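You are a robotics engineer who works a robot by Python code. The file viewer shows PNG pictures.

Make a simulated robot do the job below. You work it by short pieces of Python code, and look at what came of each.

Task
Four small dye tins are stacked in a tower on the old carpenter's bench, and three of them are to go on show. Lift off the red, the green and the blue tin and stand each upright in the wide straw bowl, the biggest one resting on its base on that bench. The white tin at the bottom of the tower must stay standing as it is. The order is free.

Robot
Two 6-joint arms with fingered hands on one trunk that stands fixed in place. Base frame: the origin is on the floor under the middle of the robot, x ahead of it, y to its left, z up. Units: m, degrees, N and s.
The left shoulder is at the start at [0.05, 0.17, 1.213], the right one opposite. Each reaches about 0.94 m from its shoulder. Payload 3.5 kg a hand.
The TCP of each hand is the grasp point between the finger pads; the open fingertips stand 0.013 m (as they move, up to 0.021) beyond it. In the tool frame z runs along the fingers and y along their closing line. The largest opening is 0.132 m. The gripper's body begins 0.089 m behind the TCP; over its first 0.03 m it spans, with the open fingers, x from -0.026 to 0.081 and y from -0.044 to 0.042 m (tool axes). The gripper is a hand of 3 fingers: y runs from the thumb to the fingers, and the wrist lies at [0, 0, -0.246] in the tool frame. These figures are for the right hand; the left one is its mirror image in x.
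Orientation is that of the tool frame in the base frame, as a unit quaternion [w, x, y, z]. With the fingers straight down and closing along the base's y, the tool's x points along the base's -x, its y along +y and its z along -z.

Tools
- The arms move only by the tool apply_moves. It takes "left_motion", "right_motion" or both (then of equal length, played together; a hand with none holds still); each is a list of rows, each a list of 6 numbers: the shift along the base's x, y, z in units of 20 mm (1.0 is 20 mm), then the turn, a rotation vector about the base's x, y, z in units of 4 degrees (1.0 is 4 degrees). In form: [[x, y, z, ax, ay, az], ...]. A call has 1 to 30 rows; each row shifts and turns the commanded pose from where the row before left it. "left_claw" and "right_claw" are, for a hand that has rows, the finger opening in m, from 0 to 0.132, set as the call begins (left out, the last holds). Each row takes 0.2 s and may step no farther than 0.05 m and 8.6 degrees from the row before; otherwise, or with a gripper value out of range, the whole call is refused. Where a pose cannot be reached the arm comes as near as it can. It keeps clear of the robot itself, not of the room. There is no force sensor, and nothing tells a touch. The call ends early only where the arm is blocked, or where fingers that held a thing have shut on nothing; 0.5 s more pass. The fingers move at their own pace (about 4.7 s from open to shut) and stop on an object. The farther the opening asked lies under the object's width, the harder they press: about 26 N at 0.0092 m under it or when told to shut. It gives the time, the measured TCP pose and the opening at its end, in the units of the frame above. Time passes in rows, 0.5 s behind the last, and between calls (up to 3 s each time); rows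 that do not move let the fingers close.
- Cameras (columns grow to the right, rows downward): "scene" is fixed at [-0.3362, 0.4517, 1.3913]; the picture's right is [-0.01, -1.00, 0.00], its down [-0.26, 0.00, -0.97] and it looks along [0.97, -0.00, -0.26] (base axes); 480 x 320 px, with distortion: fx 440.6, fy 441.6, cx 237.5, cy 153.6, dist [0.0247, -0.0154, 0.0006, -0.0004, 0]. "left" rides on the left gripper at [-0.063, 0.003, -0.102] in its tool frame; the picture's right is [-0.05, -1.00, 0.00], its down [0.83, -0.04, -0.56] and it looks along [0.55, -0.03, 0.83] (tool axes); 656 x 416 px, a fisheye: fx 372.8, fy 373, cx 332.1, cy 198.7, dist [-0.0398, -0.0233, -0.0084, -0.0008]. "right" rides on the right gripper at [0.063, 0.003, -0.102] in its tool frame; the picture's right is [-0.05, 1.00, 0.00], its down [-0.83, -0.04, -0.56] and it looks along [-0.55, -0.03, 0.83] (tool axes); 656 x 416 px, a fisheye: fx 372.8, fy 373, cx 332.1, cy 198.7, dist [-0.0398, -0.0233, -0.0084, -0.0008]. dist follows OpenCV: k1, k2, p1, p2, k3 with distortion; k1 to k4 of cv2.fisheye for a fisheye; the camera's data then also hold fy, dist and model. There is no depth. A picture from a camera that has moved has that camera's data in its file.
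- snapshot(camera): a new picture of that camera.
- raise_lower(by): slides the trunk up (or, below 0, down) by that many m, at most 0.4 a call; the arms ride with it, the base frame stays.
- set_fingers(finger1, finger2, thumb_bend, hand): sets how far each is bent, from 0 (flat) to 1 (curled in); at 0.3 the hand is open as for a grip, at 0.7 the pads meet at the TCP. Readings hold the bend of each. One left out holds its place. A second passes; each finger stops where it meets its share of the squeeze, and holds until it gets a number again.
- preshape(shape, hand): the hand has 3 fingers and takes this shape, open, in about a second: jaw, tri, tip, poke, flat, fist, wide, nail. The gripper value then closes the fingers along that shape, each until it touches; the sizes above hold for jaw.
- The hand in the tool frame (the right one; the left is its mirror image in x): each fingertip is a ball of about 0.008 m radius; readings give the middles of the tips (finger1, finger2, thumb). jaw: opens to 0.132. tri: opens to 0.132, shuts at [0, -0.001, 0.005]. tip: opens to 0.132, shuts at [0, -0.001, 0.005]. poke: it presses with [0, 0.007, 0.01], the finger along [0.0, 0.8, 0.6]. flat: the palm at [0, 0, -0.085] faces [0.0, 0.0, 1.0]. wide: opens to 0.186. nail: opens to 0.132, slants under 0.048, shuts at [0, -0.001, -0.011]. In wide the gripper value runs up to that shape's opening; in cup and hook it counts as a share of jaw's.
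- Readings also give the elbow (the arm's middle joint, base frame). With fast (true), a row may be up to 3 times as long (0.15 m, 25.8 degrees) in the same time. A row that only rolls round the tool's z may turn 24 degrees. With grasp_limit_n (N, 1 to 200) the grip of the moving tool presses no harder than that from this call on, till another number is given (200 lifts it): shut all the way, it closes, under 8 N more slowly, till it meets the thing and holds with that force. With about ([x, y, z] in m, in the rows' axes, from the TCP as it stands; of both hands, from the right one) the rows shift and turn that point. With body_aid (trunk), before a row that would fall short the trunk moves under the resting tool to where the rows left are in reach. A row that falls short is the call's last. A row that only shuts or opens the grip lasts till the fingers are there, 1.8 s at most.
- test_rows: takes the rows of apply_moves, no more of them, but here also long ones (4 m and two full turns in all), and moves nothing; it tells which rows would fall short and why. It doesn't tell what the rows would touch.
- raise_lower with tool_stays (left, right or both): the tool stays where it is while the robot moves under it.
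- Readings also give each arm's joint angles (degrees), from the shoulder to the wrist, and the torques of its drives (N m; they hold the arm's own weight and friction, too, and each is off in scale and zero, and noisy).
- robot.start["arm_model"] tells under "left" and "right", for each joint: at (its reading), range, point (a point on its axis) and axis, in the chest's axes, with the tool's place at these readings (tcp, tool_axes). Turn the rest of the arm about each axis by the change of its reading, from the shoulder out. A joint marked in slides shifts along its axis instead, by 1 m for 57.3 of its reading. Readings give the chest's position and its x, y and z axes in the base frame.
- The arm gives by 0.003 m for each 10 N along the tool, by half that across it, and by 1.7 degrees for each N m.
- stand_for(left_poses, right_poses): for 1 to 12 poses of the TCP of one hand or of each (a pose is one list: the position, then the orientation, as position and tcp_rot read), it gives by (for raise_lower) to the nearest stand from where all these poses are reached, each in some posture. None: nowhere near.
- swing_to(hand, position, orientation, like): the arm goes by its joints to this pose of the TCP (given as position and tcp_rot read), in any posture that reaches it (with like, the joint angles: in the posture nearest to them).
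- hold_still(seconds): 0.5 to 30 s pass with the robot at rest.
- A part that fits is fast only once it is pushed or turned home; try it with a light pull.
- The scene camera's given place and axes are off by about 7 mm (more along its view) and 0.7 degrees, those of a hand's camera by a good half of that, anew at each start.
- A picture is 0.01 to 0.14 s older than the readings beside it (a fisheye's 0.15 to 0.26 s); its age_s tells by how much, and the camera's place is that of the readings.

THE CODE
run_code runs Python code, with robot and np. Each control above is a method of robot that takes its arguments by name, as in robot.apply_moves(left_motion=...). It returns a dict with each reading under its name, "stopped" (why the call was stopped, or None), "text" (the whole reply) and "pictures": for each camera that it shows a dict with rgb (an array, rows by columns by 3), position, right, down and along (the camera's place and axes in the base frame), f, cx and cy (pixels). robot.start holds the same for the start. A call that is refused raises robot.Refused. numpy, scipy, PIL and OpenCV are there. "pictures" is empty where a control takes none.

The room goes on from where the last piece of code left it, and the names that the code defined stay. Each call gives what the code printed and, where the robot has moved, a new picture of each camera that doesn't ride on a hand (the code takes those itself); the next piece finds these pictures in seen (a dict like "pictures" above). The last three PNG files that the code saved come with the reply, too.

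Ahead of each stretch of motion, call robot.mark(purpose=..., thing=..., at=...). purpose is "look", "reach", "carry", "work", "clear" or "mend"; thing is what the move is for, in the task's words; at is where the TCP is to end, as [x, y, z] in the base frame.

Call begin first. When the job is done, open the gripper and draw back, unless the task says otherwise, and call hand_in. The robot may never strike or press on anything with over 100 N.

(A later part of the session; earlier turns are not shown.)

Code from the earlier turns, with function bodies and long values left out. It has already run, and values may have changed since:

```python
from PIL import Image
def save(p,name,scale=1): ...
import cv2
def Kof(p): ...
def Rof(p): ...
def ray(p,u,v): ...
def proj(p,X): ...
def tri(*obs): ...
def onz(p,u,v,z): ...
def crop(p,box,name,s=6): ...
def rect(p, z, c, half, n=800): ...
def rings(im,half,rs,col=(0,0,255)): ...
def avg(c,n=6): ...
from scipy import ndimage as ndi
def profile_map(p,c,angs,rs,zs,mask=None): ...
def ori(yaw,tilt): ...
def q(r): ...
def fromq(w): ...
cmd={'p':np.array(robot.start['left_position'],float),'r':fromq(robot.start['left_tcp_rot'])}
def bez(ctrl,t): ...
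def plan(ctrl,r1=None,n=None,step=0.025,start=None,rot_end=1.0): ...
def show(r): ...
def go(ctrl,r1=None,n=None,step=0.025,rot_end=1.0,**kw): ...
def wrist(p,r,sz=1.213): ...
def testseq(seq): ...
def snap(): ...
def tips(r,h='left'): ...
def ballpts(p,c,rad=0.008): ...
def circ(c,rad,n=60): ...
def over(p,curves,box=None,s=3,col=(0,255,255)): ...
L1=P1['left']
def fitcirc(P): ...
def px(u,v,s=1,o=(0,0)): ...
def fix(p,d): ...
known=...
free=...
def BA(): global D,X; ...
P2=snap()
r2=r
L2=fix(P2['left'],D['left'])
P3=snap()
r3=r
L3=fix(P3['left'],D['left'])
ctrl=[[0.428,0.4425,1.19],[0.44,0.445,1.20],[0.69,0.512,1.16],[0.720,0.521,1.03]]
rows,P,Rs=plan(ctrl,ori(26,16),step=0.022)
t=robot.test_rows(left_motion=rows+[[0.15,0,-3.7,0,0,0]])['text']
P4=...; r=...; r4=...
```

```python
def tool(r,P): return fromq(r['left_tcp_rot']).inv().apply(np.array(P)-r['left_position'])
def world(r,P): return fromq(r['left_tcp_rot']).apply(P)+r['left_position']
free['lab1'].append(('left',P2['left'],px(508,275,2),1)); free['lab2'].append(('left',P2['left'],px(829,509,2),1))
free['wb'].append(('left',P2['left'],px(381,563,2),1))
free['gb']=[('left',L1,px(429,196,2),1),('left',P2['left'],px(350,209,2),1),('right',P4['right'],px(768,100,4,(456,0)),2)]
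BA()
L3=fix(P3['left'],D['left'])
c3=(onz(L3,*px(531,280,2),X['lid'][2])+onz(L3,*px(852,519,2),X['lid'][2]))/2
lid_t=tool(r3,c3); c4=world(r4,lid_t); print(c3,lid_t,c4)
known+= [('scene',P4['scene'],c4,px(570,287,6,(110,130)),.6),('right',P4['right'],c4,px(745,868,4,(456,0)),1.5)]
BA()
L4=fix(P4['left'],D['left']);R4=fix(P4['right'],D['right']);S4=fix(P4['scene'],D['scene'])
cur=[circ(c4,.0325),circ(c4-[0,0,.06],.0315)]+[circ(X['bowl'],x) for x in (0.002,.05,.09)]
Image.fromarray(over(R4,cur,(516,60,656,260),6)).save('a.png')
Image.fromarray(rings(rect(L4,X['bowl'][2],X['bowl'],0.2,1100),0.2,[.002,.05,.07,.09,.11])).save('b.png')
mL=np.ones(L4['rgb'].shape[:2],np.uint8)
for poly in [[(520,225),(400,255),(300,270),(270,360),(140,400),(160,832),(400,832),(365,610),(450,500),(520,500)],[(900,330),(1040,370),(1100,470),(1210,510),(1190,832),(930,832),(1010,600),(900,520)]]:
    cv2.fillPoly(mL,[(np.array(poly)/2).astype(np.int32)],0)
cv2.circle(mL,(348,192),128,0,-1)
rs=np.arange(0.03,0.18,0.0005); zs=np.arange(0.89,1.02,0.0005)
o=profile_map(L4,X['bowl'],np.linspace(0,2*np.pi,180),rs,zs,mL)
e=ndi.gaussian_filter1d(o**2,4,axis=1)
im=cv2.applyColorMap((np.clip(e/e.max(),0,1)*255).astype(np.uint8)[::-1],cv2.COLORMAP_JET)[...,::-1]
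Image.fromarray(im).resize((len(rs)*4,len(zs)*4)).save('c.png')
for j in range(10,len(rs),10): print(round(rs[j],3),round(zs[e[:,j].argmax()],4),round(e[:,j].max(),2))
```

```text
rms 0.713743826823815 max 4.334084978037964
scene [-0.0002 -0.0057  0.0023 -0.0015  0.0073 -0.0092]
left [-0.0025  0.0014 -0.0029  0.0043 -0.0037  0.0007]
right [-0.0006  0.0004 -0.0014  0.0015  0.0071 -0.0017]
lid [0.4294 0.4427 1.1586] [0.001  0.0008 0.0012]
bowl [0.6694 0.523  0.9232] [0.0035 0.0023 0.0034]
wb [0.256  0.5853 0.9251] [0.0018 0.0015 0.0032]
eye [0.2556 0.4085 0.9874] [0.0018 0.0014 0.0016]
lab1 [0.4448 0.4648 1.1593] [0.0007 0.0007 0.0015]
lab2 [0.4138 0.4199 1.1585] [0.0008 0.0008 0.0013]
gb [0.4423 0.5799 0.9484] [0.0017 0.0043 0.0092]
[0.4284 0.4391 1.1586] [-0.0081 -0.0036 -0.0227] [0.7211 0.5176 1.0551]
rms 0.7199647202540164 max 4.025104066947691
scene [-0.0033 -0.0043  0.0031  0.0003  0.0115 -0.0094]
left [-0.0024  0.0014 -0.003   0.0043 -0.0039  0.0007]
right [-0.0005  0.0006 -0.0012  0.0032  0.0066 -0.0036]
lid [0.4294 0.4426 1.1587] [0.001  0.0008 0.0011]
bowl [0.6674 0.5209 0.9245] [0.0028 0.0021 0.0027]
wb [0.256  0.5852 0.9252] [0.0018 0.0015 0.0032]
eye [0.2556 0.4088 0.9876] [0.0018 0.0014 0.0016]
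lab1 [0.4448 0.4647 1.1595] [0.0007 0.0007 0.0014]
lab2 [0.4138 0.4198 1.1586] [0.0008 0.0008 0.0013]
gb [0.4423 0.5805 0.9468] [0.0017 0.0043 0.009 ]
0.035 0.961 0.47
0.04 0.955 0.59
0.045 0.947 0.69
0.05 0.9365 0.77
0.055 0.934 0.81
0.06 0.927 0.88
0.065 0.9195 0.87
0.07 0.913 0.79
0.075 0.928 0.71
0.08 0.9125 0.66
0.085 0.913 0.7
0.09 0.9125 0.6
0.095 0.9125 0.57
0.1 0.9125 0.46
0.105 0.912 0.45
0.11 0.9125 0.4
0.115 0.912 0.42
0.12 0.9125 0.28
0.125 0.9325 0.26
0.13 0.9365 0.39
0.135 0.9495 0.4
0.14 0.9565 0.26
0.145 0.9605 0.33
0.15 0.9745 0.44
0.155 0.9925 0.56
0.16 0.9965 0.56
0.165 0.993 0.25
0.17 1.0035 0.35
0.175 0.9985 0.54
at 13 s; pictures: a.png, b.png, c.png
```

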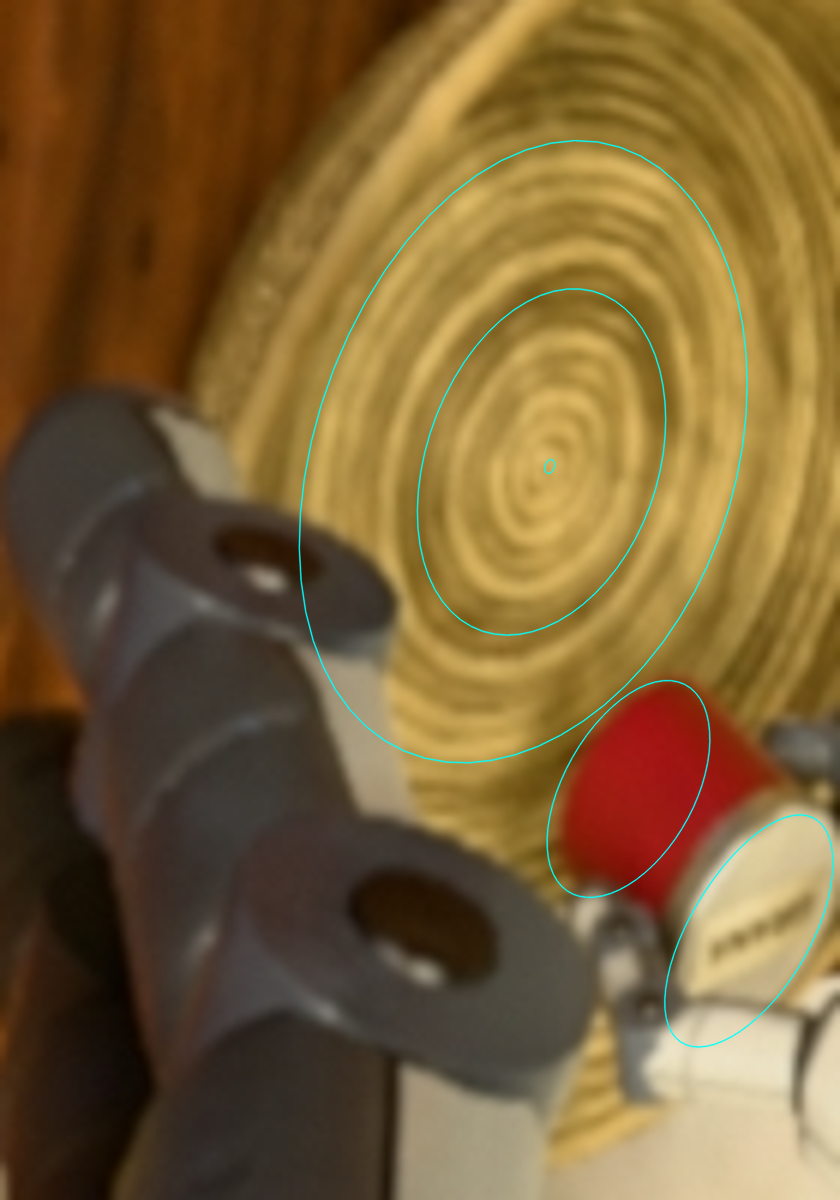

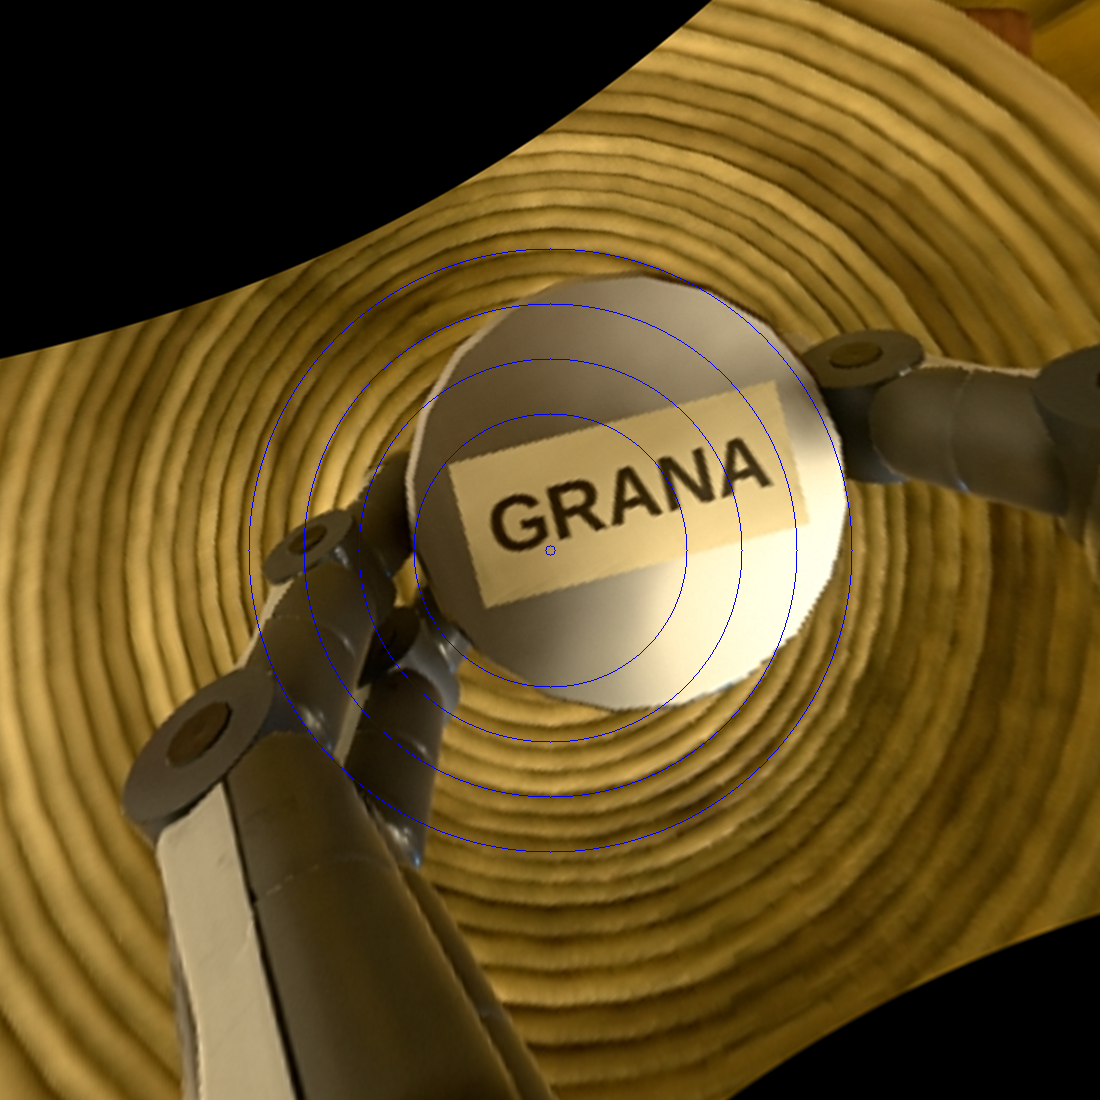

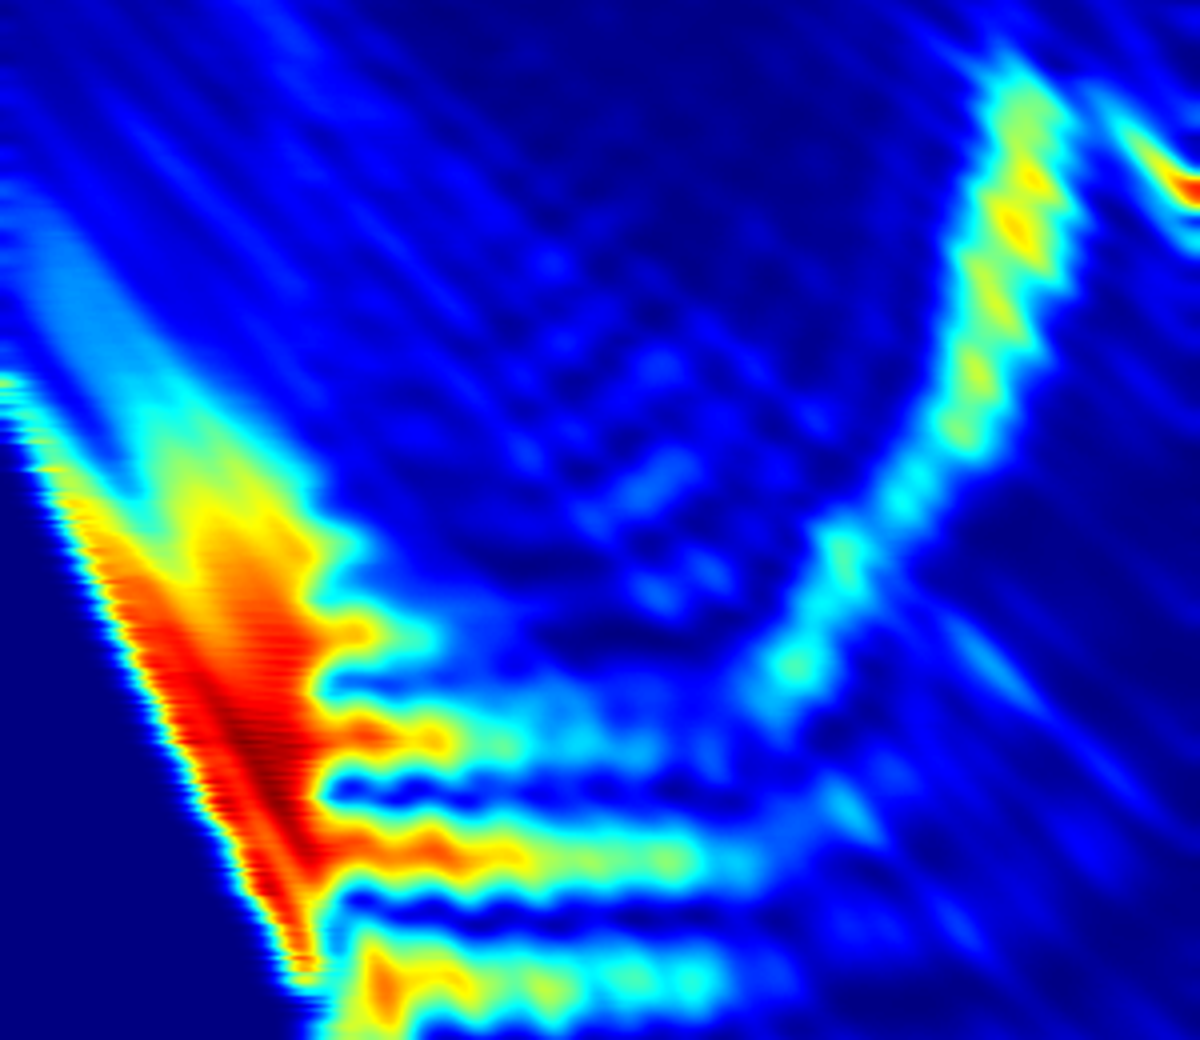

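```python
def ringcentre(p,mask,c0,rs,rng=0.012,st=0.001):
    best=[]
    for dx in np.arange(-rng,rng+1e-9,st):
        for dy in np.arange(-rng,rng+1e-9,st):
            c=np.array(c0)+[dx,dy,0]
            best.append(((profile_map(p,c,np.linspace(0,2*np.pi,120),rs,[c[2]],mask)**2).mean(),*c))
    best.sort(reverse=True);return np.array(best[:6])
b=ringcentre(L4,mL,X['bowl'],np.arange(0.06,0.11,0.001));print(b)
uv=proj(L4,b[0,1:])[0]
free['bowl'].append(('left',P4['left'],tuple(uv),1))
BA()
print(world(r4,lid_t)-r4['left_position'])
```

```text
[[0.6168 0.6714 0.5209 0.9245]
 [0.6004 0.6674 0.5189 0.9245]
 [0.595  0.6724 0.5199 0.9245]
 [0.586  0.6714 0.5219 0.9245]
 [0.5693 0.6674 0.5199 0.9245]
 [0.5628 0.6724 0.5209 0.9245]]
rms 0.7388787268850703 max 4.471281331973856
scene [-0.0034 -0.0045  0.0031  0.      0.0116 -0.0095]
left [-0.0024  0.0014 -0.003   0.0037 -0.0044  0.0008]
right [-0.0001  0.0003 -0.0011  0.0011  0.0043 -0.0027]
lid [0.4294 0.4426 1.1587] [0.001  0.0008 0.0011]
bowl [0.6701 0.5211 0.9226] [0.0012 0.0011 0.0019]
wb [0.2558 0.5854 0.9254] [0.0018 0.0015 0.0032]
eye [0.2554 0.4089 0.9877] [0.0017 0.0014 0.0016]
lab1 [0.4447 0.4648 1.1595] [0.0007 0.0007 0.0014]
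lab2 [0.4137 0.4199 1.1586] [0.0008 0.0008 0.0013]
gb [0.4421 0.5812 0.9456] [0.0017 0.0042 0.009 ]
[ 0.0029 -0.0026  0.024 ]
at 13 s; pictures: none, as the robot has not moved
```

```python
robot.mark(purpose='carry',thing='red tin',at=[0.726,0.520,0.96])
r=go([[0.726,0.520,1.0],[0.726,0.520,0.98],[0.726,0.520,0.96]],n=9)
P5=snap(); r5=r
save(P5['left'],'left.png',2);crop(P5['scene'],(110,130,310,310),'b.png',6);crop(P5['right'],(516,60,656,260),'a.png',6)
```

```text
t 15.1 stopped None pos [0.7246 0.5196 0.9629] err [-0.0014 -0.0004  0.0029] rot err [ 0.11 -0.14  0.03] w 0.056
   q [27.4, 89.0, 0.0, 15.5, 0.4, -72.9, 88.6] tau [-0.93, 15.5, -0.57, -0.17, -0.19, -0.25, -0.08] chest [0.0004, 0.0012, 1.2114]
at 15 s; pictures: scene, left.png, b.png, a.png
```

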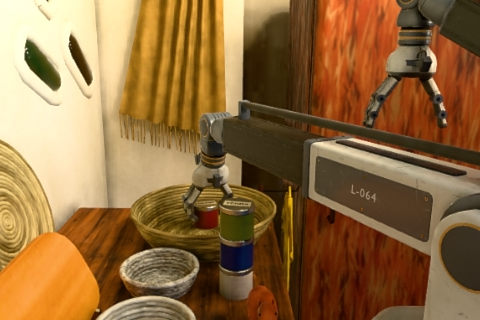

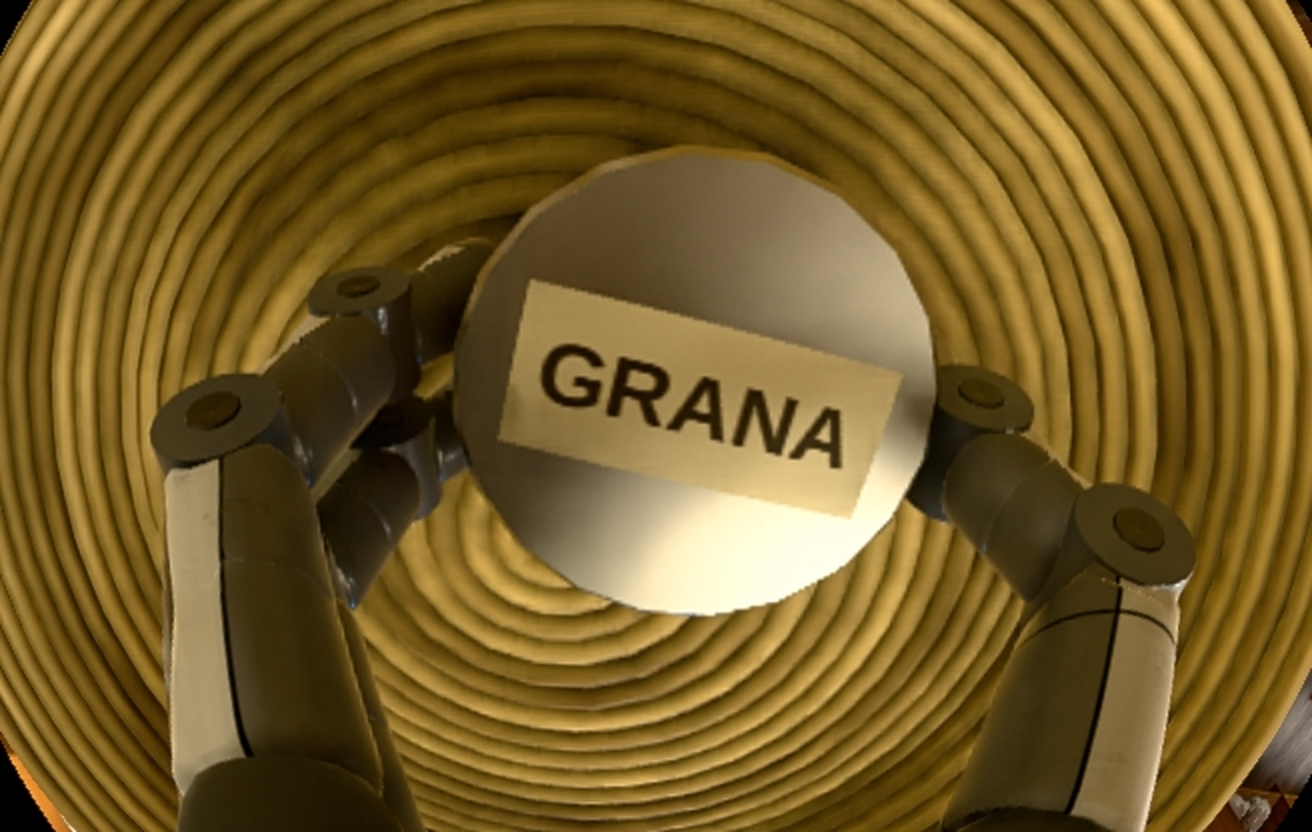

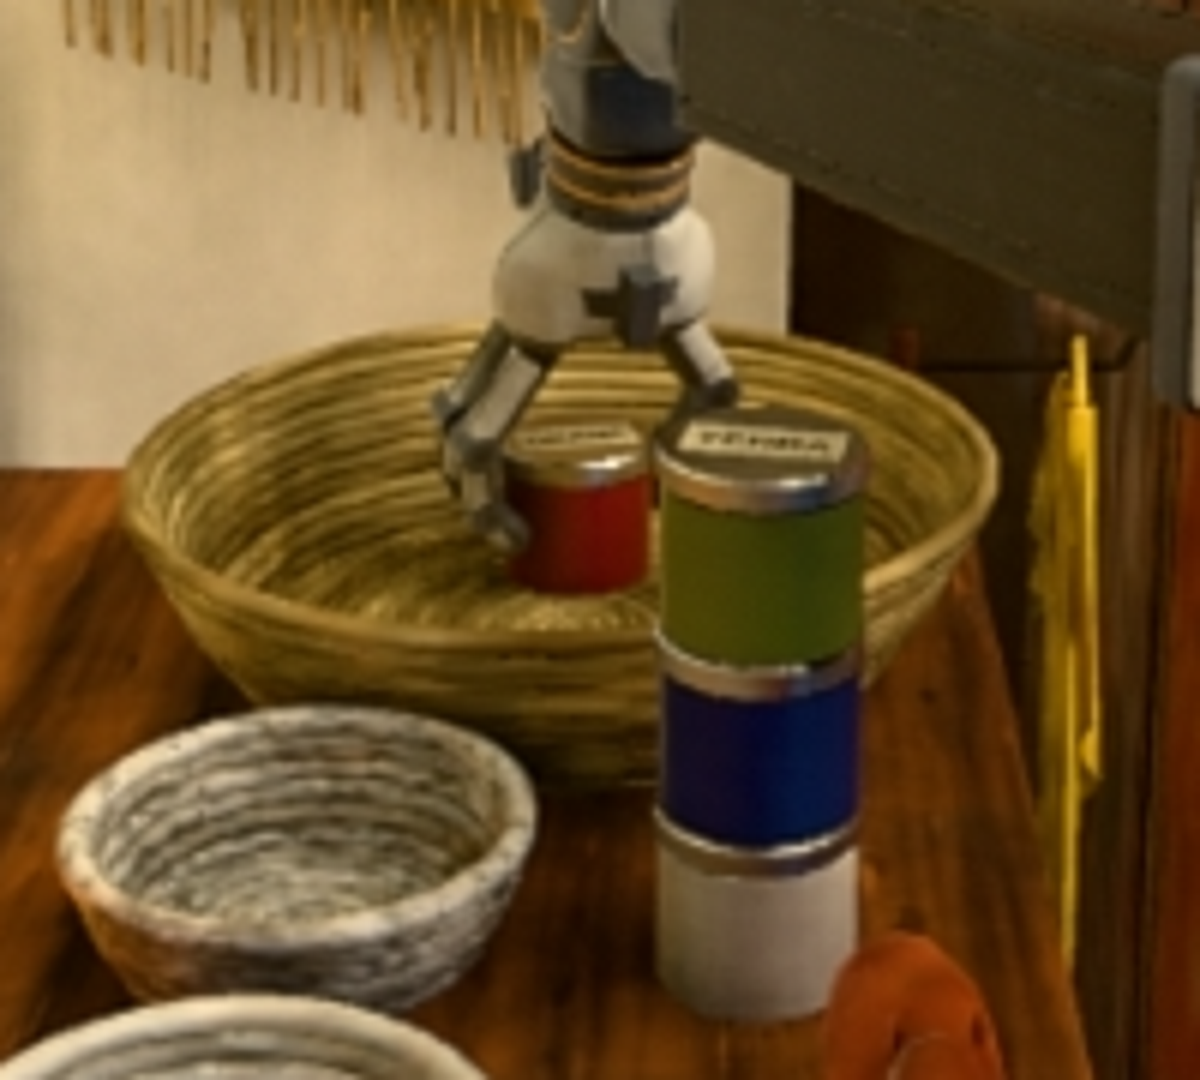

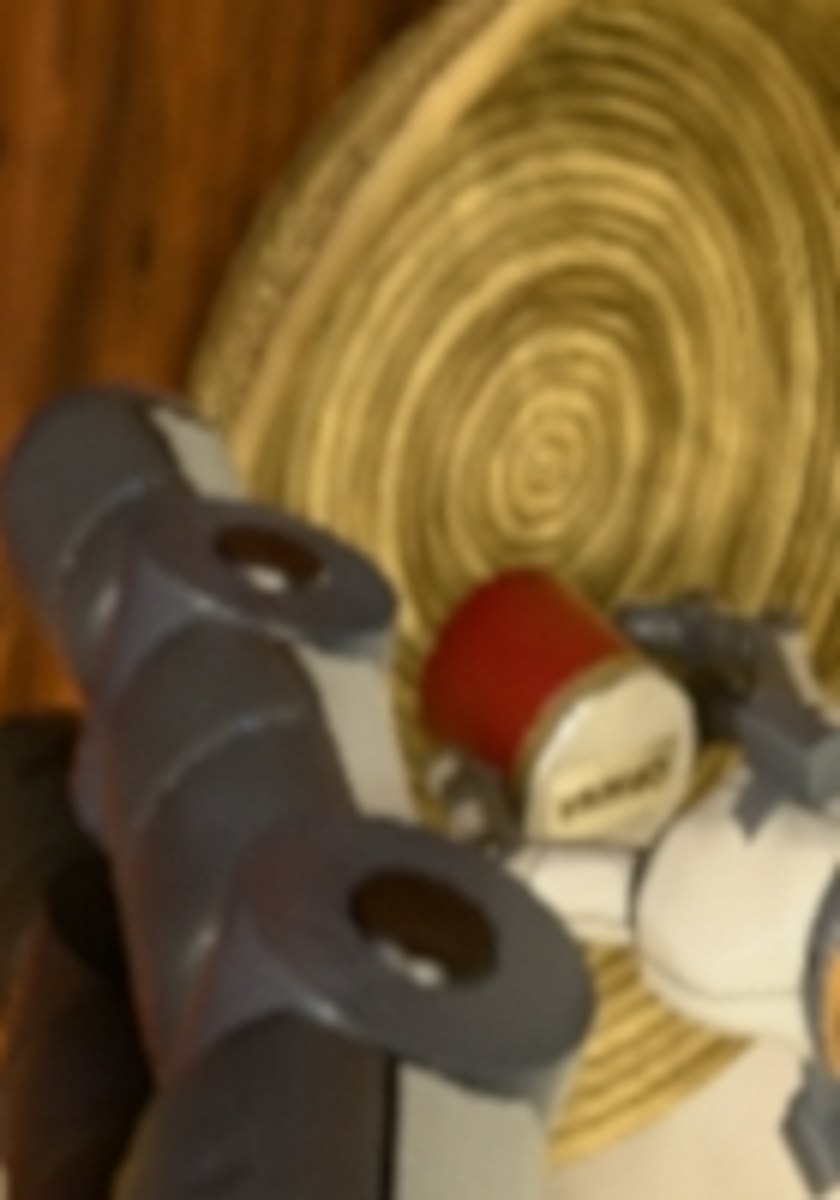

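```python
robot.mark(purpose='clear',thing='red tin',at=[0.722,0.518,1.025])
r=robot.apply_moves(left_motion=[[0]*6],left_claw=0.092); show(r)
assert r['left_grip_width']>0.085
r=go([[0.726,0.520,0.99],[0.722,0.518,1.025]],n=4)
P6=snap()
robot.mark(purpose='reach',thing='green tin',at=[0.429,0.4445,1.074])
ctrl=[[0.70,0.512,1.13],[0.50,0.46,1.19],[0.432,0.4455,1.135]]
rows,P,Rs=plan(ctrl,ori(5,10),step=0.026)
print(P)
t=robot.test_rows(left_motion=rows)['text'];print(t)
if t.startswith('every row'):
    r=go(ctrl,ori(5,10),step=0.026)
    P7=snap(); r7=r
    L7=fix(P7['left'],D['left'])
    save(P6['left'],'left.png',1)
    Image.fromarray(over(L7,[circ([0.4292,0.4425,1.099],0.0325)],None,2)).save('a.png')
    crop(P7['scene'],(110,130,310,310),'b.png',6)
```

```text
t 16.5 stopped None pos [0.7251 0.5195 0.9609] err [-0.0009 -0.0005  0.0009] rot err [-0.02  0.07 -0.2 ] w 0.0903
   q [27.4, 88.9, 0.0, 15.5, 0.3, -72.8, 88.6] tau [-1.24, 17.36, -0.62, 0.36, -0.12, 0.19, -0.06] chest [0.0005, 0.0013, 1.2113]
t 17.7 stopped None pos [0.72   0.5174 1.0259] err [-0.002  -0.0006  0.0009] rot err [-0.02  0.07 -0.2 ] w 0.0905
   q [27.4, 94.3, 0.0, 15.3, 0.3, -78.2, 88.6] tau [-1.18, 17.15, -0.54, 2.84, -0.14, 0.12, -0.08] chest [0.0005, 0.0013, 1.2113]
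[[0.722  0.518  1.025 ]
 [0.7191 0.5172 1.0358]
 [0.7121 0.5153 1.052 ]
 [0.6994 0.512  1.0712]
 [0.6808 0.5072 1.0908]
 [0.6569 0.501  1.1093]
 [0.6291 0.4938 1.1254]
 [0.5986 0.486  1.1385]
 [0.5669 0.478  1.1481]
 [0.5354 0.4701 1.1539]
 [0.5056 0.4628 1.1558]
 [0.4789 0.4563 1.1538]
 [0.4569 0.4511 1.1484]
 [0.4411 0.4475 1.1413]
 [0.432  0.4455 1.135 ]]
every row is in reach
left fingertips at the last pose, as now bent (base frame): [[0.439, 0.499, 1.132], [0.416, 0.497, 1.129], [0.437, 0.39, 1.132]]
t 20.9 stopped None pos [0.4311 0.4442 1.1373] err [-0.0009 -0.0013  0.0023] rot err [ 0.03  0.01 -0.05] w 0.0906
   q [38.6, 111.3, 0.0, 2.4, 5.6, -102.7, 58.1] tau [-0.93, 10.47, -0.59, 9.89, 0.02, 0.0, -0.09] chest [0.0008, 0.001, 1.2117]
at 21 s; pictures: scene, left.png, a.png, b.png
```

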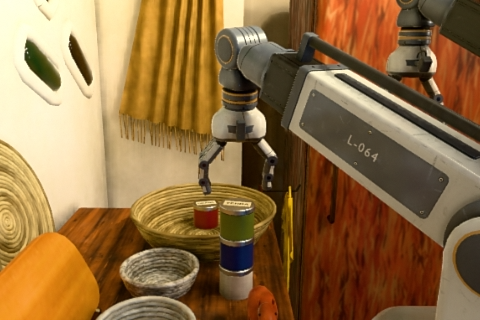

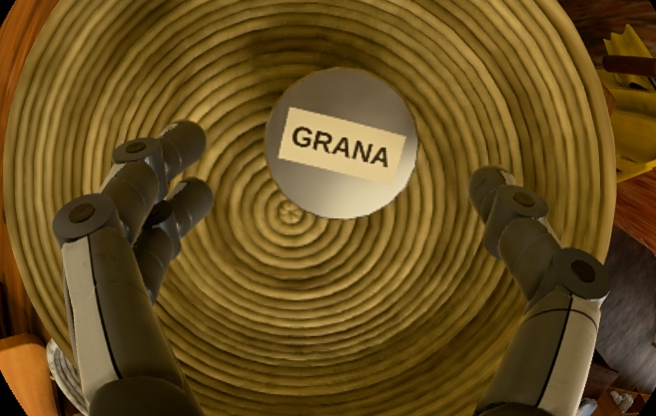

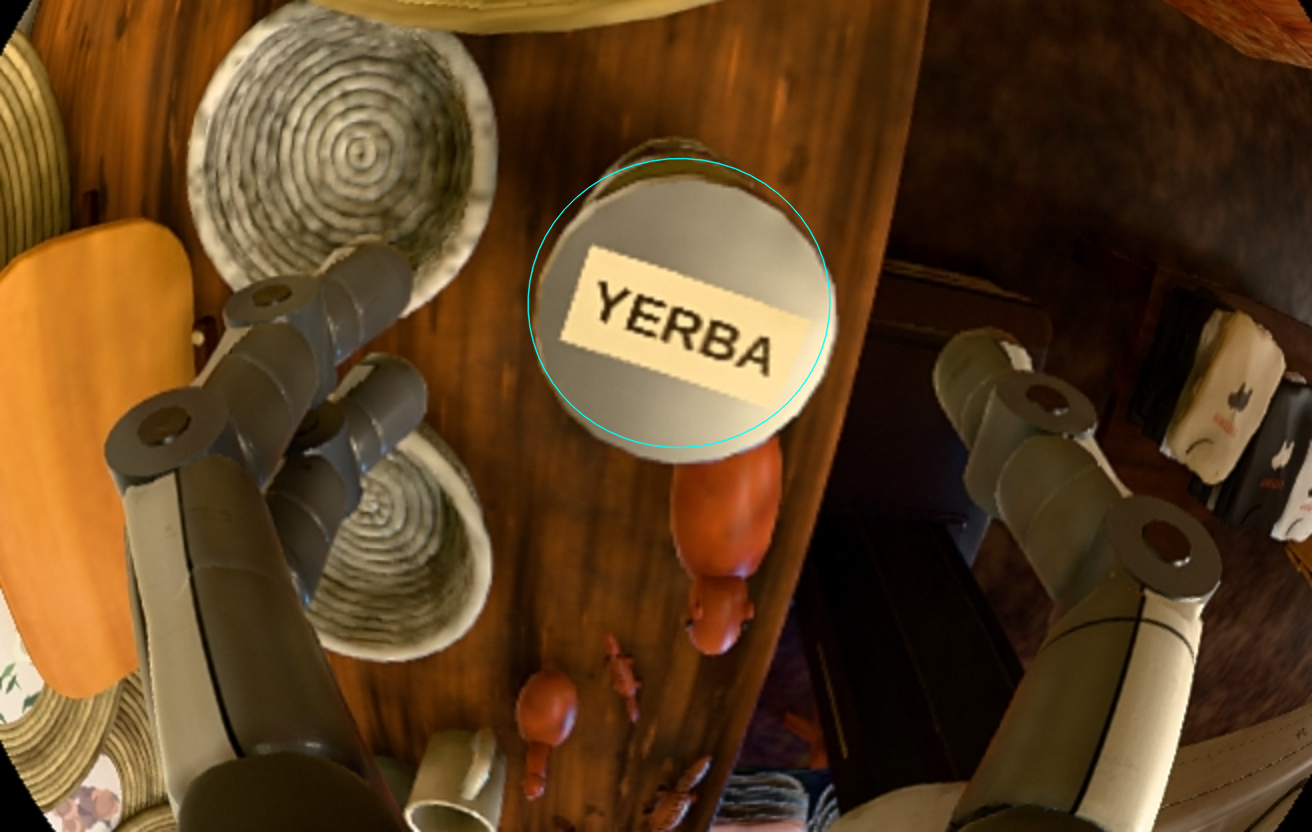

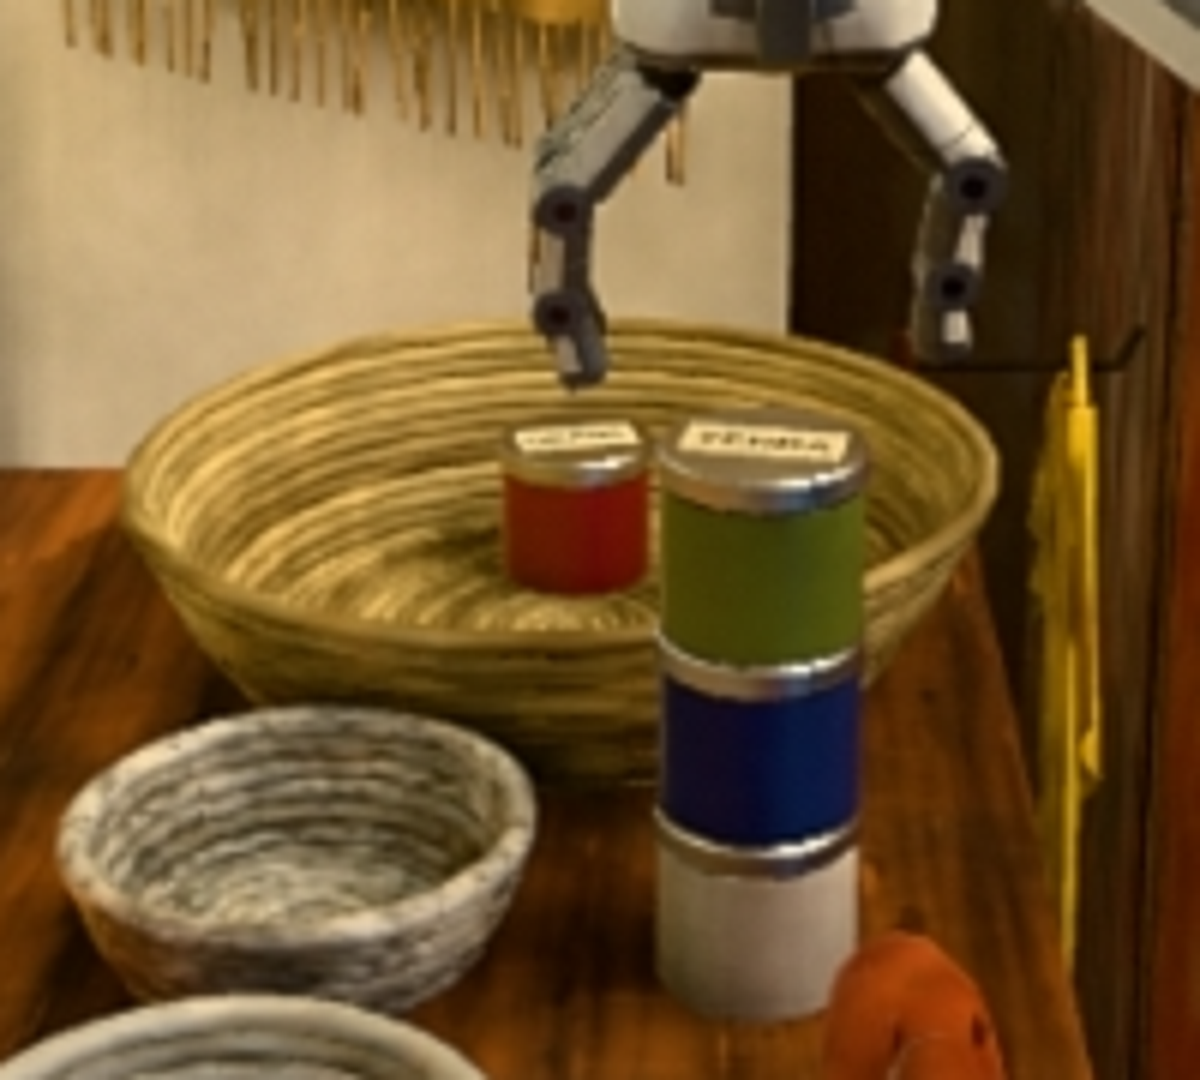

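```python
P7=snap();L7=fix(P7['left'],D['left']); print(P7['left']['position'])
print(onz(L7,*px(686,321,2),1.099),(onz(L7,*px(594,245,2),1.099)+onz(L7,*px(782,412,2),1.099))/2)
L6=fix(P6['left'],D['left']); print('red',onz(L6,341,144,0.987),'bowl',onz(L6,290,211,0.925))
Image.fromarray(over(L7,[circ([0.4292,0.4425,1.099-.06*k],0.0325) for k in range(4)],(240,40,440,260),5)).save('a.png')
```

```text
[0.4741 0.45   1.2476]
[0.4271 0.4409 1.099 ] [0.425  0.4392 1.099 ]
red [0.7282 0.5186 0.987 ] bowl [0.6688 0.5193 0.925 ]
at 21 s; pictures: a.png
```

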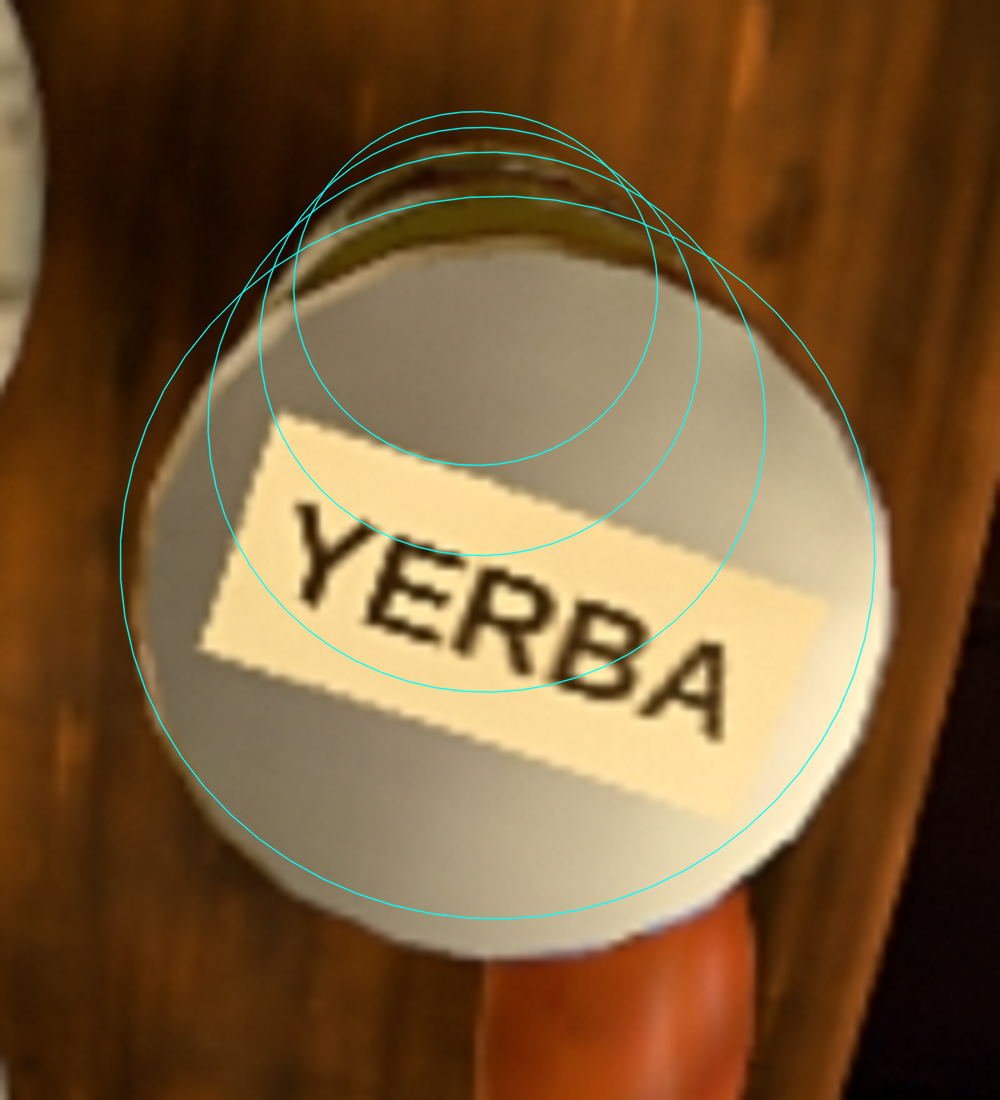

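```python
robot.mark(purpose='reach',thing='green tin',at=[0.426,0.4442,1.0735])
r=go([[0.426,0.4442,1.125],[0.426,0.4442,1.11],[0.426,0.4442,1.0735]],n=6)
P8=snap(); r8=r
L8=fix(P8['left'],D['left'])
ideal=np.array(r['left_position'])+[0.001,-0.003,0]; ideal[2]=1.099
Image.fromarray(over(L8,[circ(ideal,0.0325)]+[ballpts(L8,c) for c in tips(r8)],None,2)).save('a.png')
crop(P8['scene'],(170,150,310,310),'b.png',6)
```

```text
t 22.4 stopped None pos [0.4257 0.4427 1.0743] err [-0.0003 -0.0015  0.0008] rot err [0.02 0.01 0.07] w 0.0906
   q [38.9, 103.8, 0.0, 1.1, 5.5, -95.4, 57.0] tau [-1.52, 10.84, -0.53, 6.47, -0.09, 0.11, -0.02] chest [0.0009, 0.001, 1.2117]
at 22 s; pictures: scene, a.png, b.png
```

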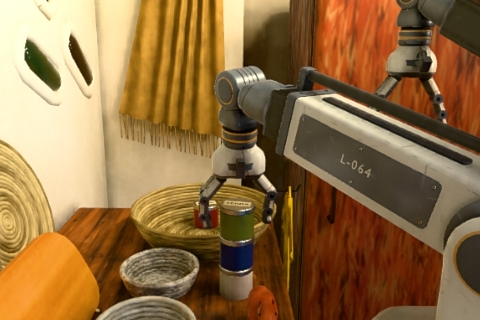

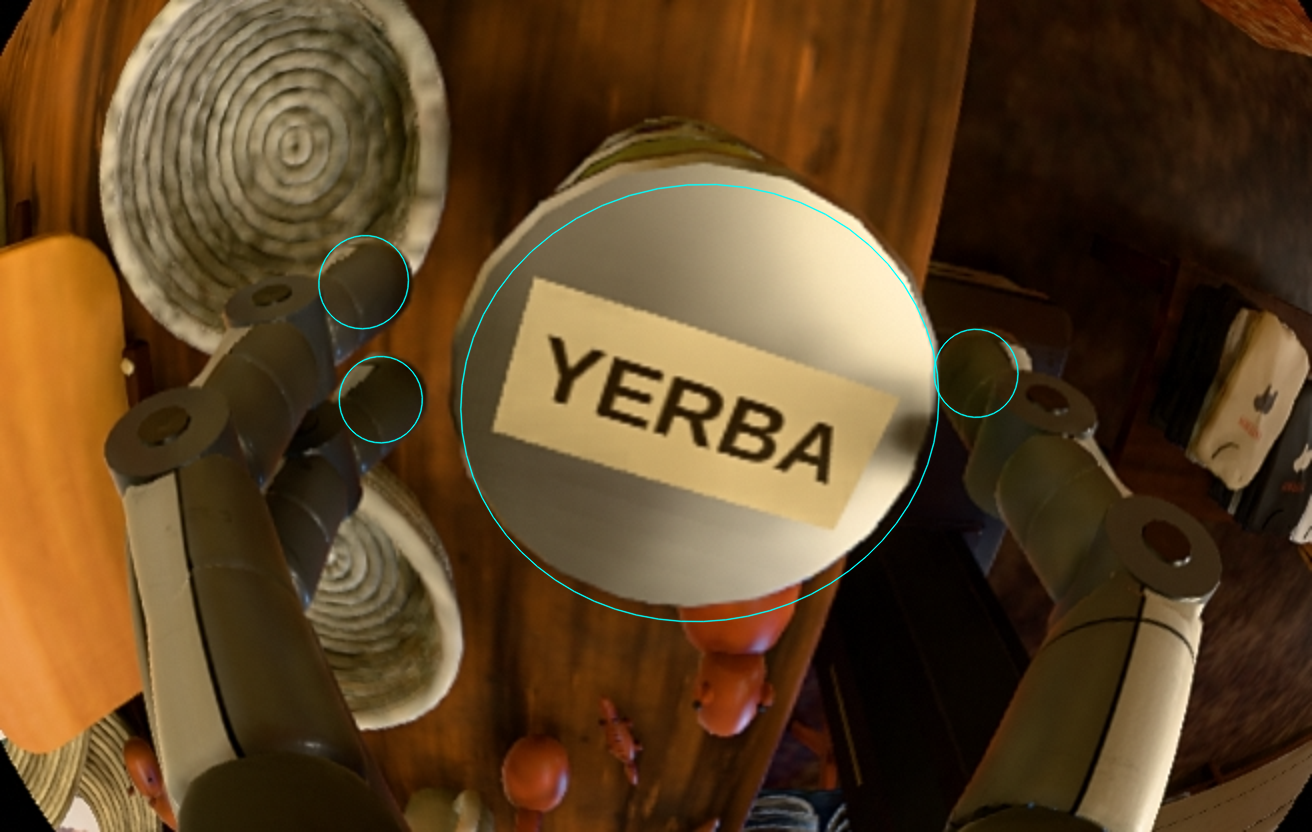

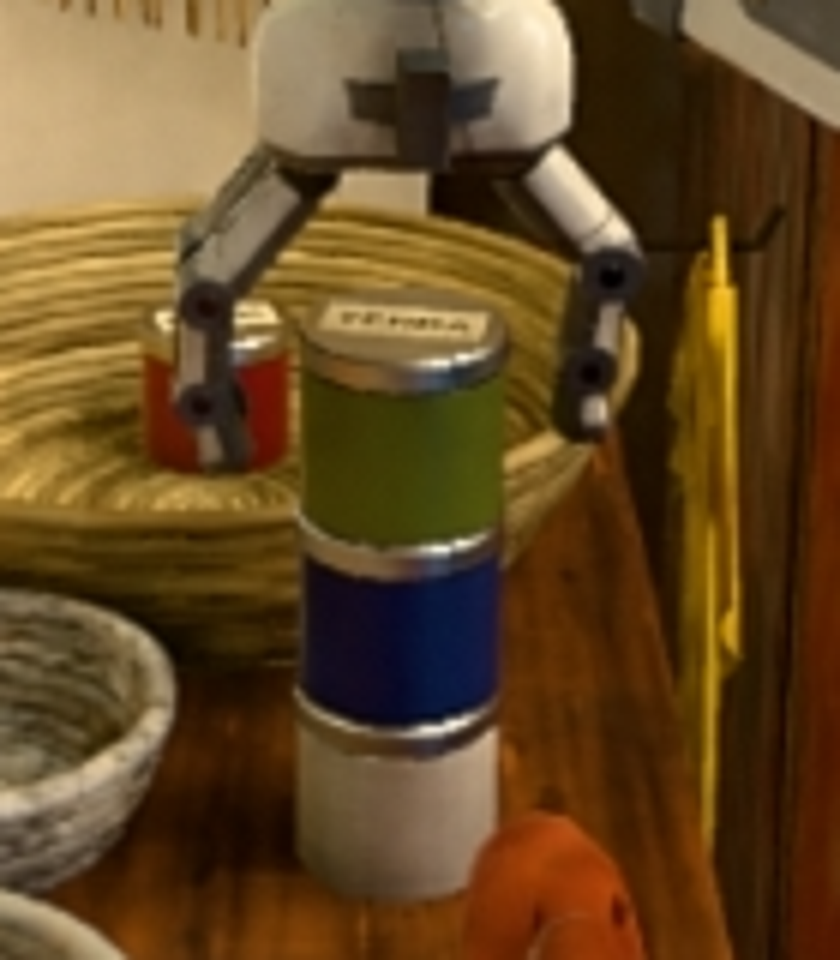

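```python
r=robot.apply_moves(left_motion=[[0.1,0.025,0,0,0,0]]+[[0]*6]*6,left_claw=0.0,grasp_limit_n=12); cmd['p']=cmd['p']+[0.002,0.0005,0]; show(r)
P9=snap(); r9=r
L9=fix(P9['left'],D['left'])
ideal=np.array(r['left_position'])+[0.001,-0.003,0]; ideal[2]=1.099
Image.fromarray(over(L9,[circ(ideal,0.0325)]+[ballpts(L9,c) for c in tips(r9)],None,2)).save('a.png')
crop(P9['scene'],(170,150,310,310),'b.png',6); print(r['left_bend'])
```

```text
t 24.3 stopped None pos [0.4276 0.445  1.0744] err [-0.0004  0.0003  0.0009] rot err [ 0.02 -0.11  0.07] w 0.0588
   q [38.8, 103.8, 0.0, 1.2, 5.5, -95.4, 57.1] tau [-1.43, 10.49, -0.64, 6.62, 0.01, 0.08, -0.04] chest [0.0009, 0.0011, 1.2116]
[0.53, 0.54, 0.5]
at 24 s; pictures: scene, a.png, b.png
```

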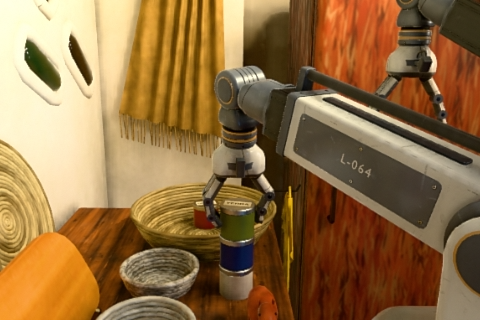

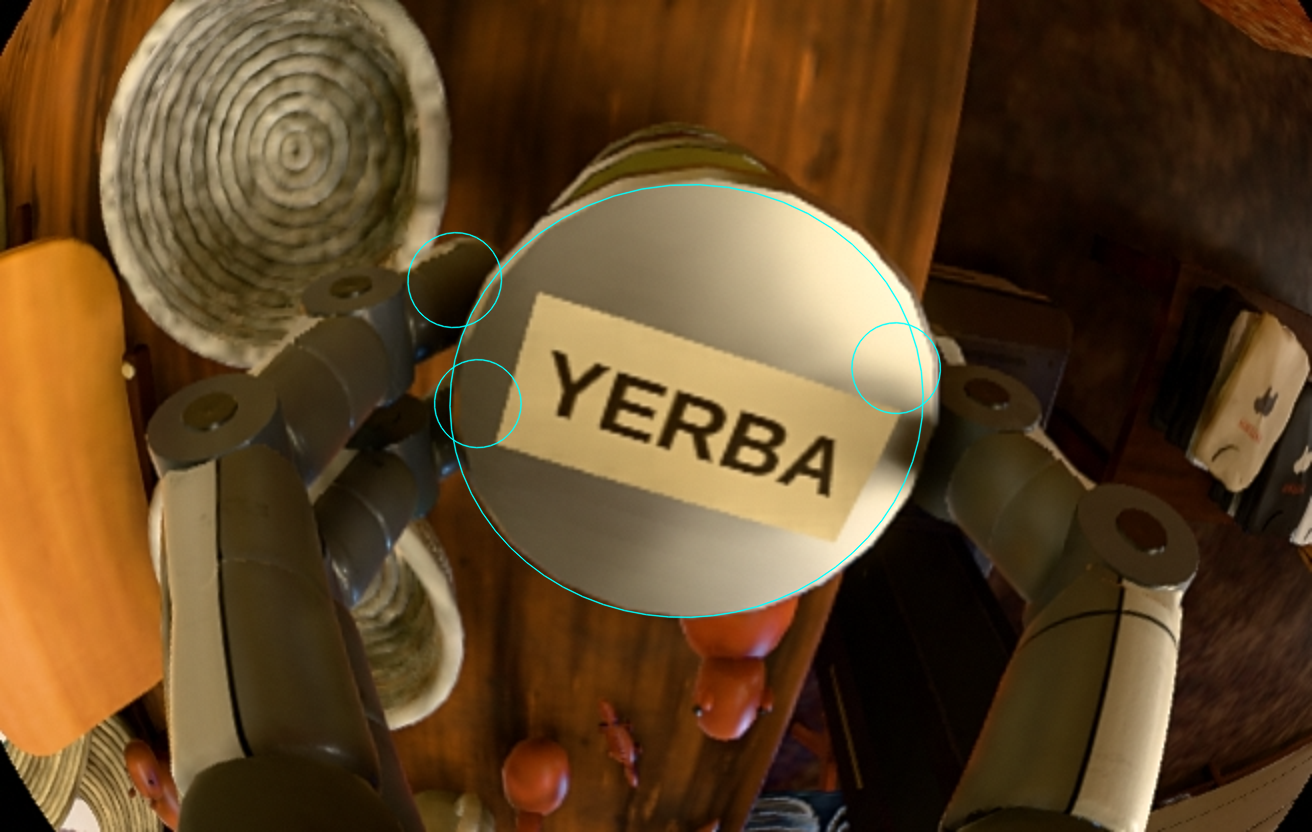

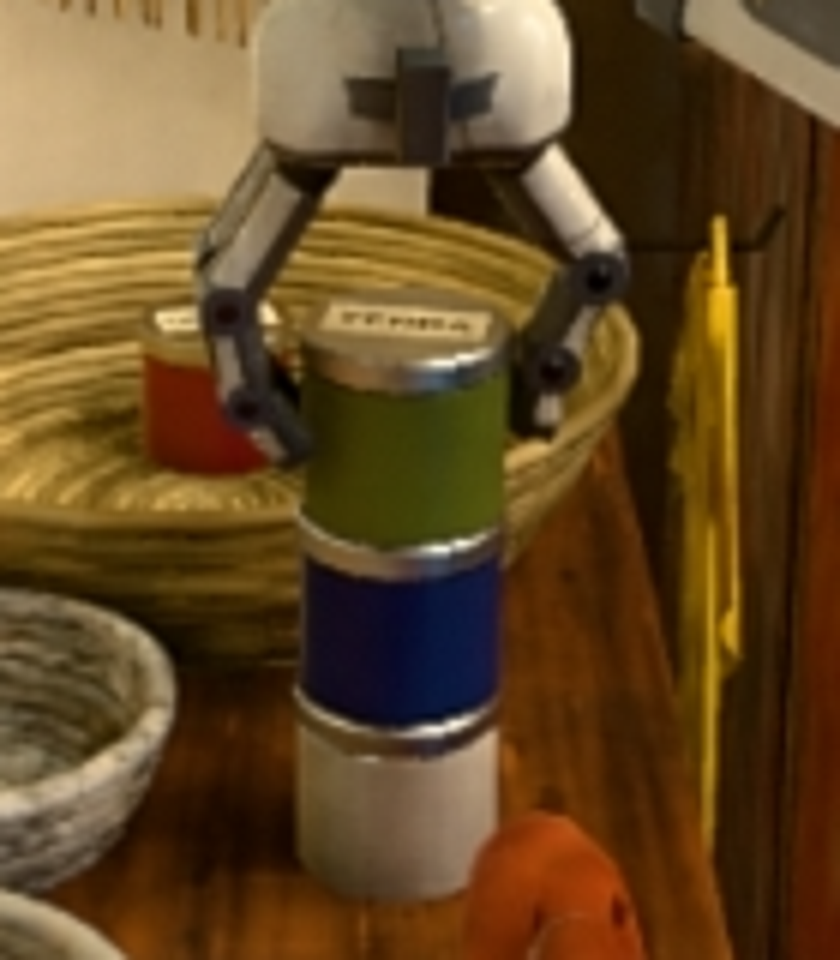

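```python
s=robot.snapshot(camera='left'); print(s.get('left_grip_width'),s.get('left_bend'))
ctrl=[[0.428,0.4447,1.13],[0.44,0.452,1.135],[0.641,0.5745,1.15],[0.641,0.5745,1.025]]
rows,P,Rs=plan(ctrl,None,step=0.02)
for p_,r_ in zip(P,Rs): print(p_,round(np.hypot(p_[0]-.67,p_[1]-.52),3))
t=robot.test_rows(left_motion=rows+[[0,0,-3.3,0,0,0]])['text'];print(t)
if t.startswith('every row'):
    robot.mark(purpose='carry',thing='green tin',at=[0.641,0.5745,0.961])
    r=go(ctrl,None,step=0.02)
    P10=snap(); r10=r
    save(P10['left'],'left.png',2);crop(P10['scene'],(110,130,310,310),'b.png',6)
```

```text
None None
[0.428  0.4447 1.0735] 0.253
[0.4281 0.4448 1.0816] 0.253
[0.4295 0.4456 1.0939] 0.252
[0.4357 0.4494 1.108 ] 0.245
[0.4492 0.4576 1.1185] 0.229
[0.467  0.4685 1.1242] 0.209
[0.4871 0.4807 1.1266] 0.187
[0.5086 0.4938 1.1264] 0.164
[0.5306 0.5072 1.124 ] 0.14
[0.5526 0.5206 1.1194] 0.117
[0.5739 0.5336 1.1124] 0.097
[0.5937 0.5457 1.1028] 0.08
[0.611  0.5562 1.0906] 0.069
[0.6247 0.5646 1.076 ] 0.064
[0.6339 0.5702 1.0602] 0.062
[0.6388 0.5732 1.0453] 0.062
[0.6407 0.5743 1.0331] 0.062
[0.641  0.5745 1.025 ] 0.062
every row is in reach
left fingertips at the last pose, as now bent (base frame): [[0.65, 0.61, 0.956], [0.626, 0.606, 0.952], [0.645, 0.532, 0.956]]
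t 28.7 stopped None pos [0.6392 0.5744 1.0258] err [-0.0018 -0.0001  0.0008] rot err [ 0.02 -0.11  0.07] w 0.0561
   q [36.1, 94.8, 0.0, 14.8, 5.1, -86.2, 58.9] tau [-1.24, 17.62, -0.62, 3.26, -0.03, 0.02, -0.05] chest [0.0013, 0.0013, 1.2117]
at 29 s; pictures: scene, left.png, b.png
```

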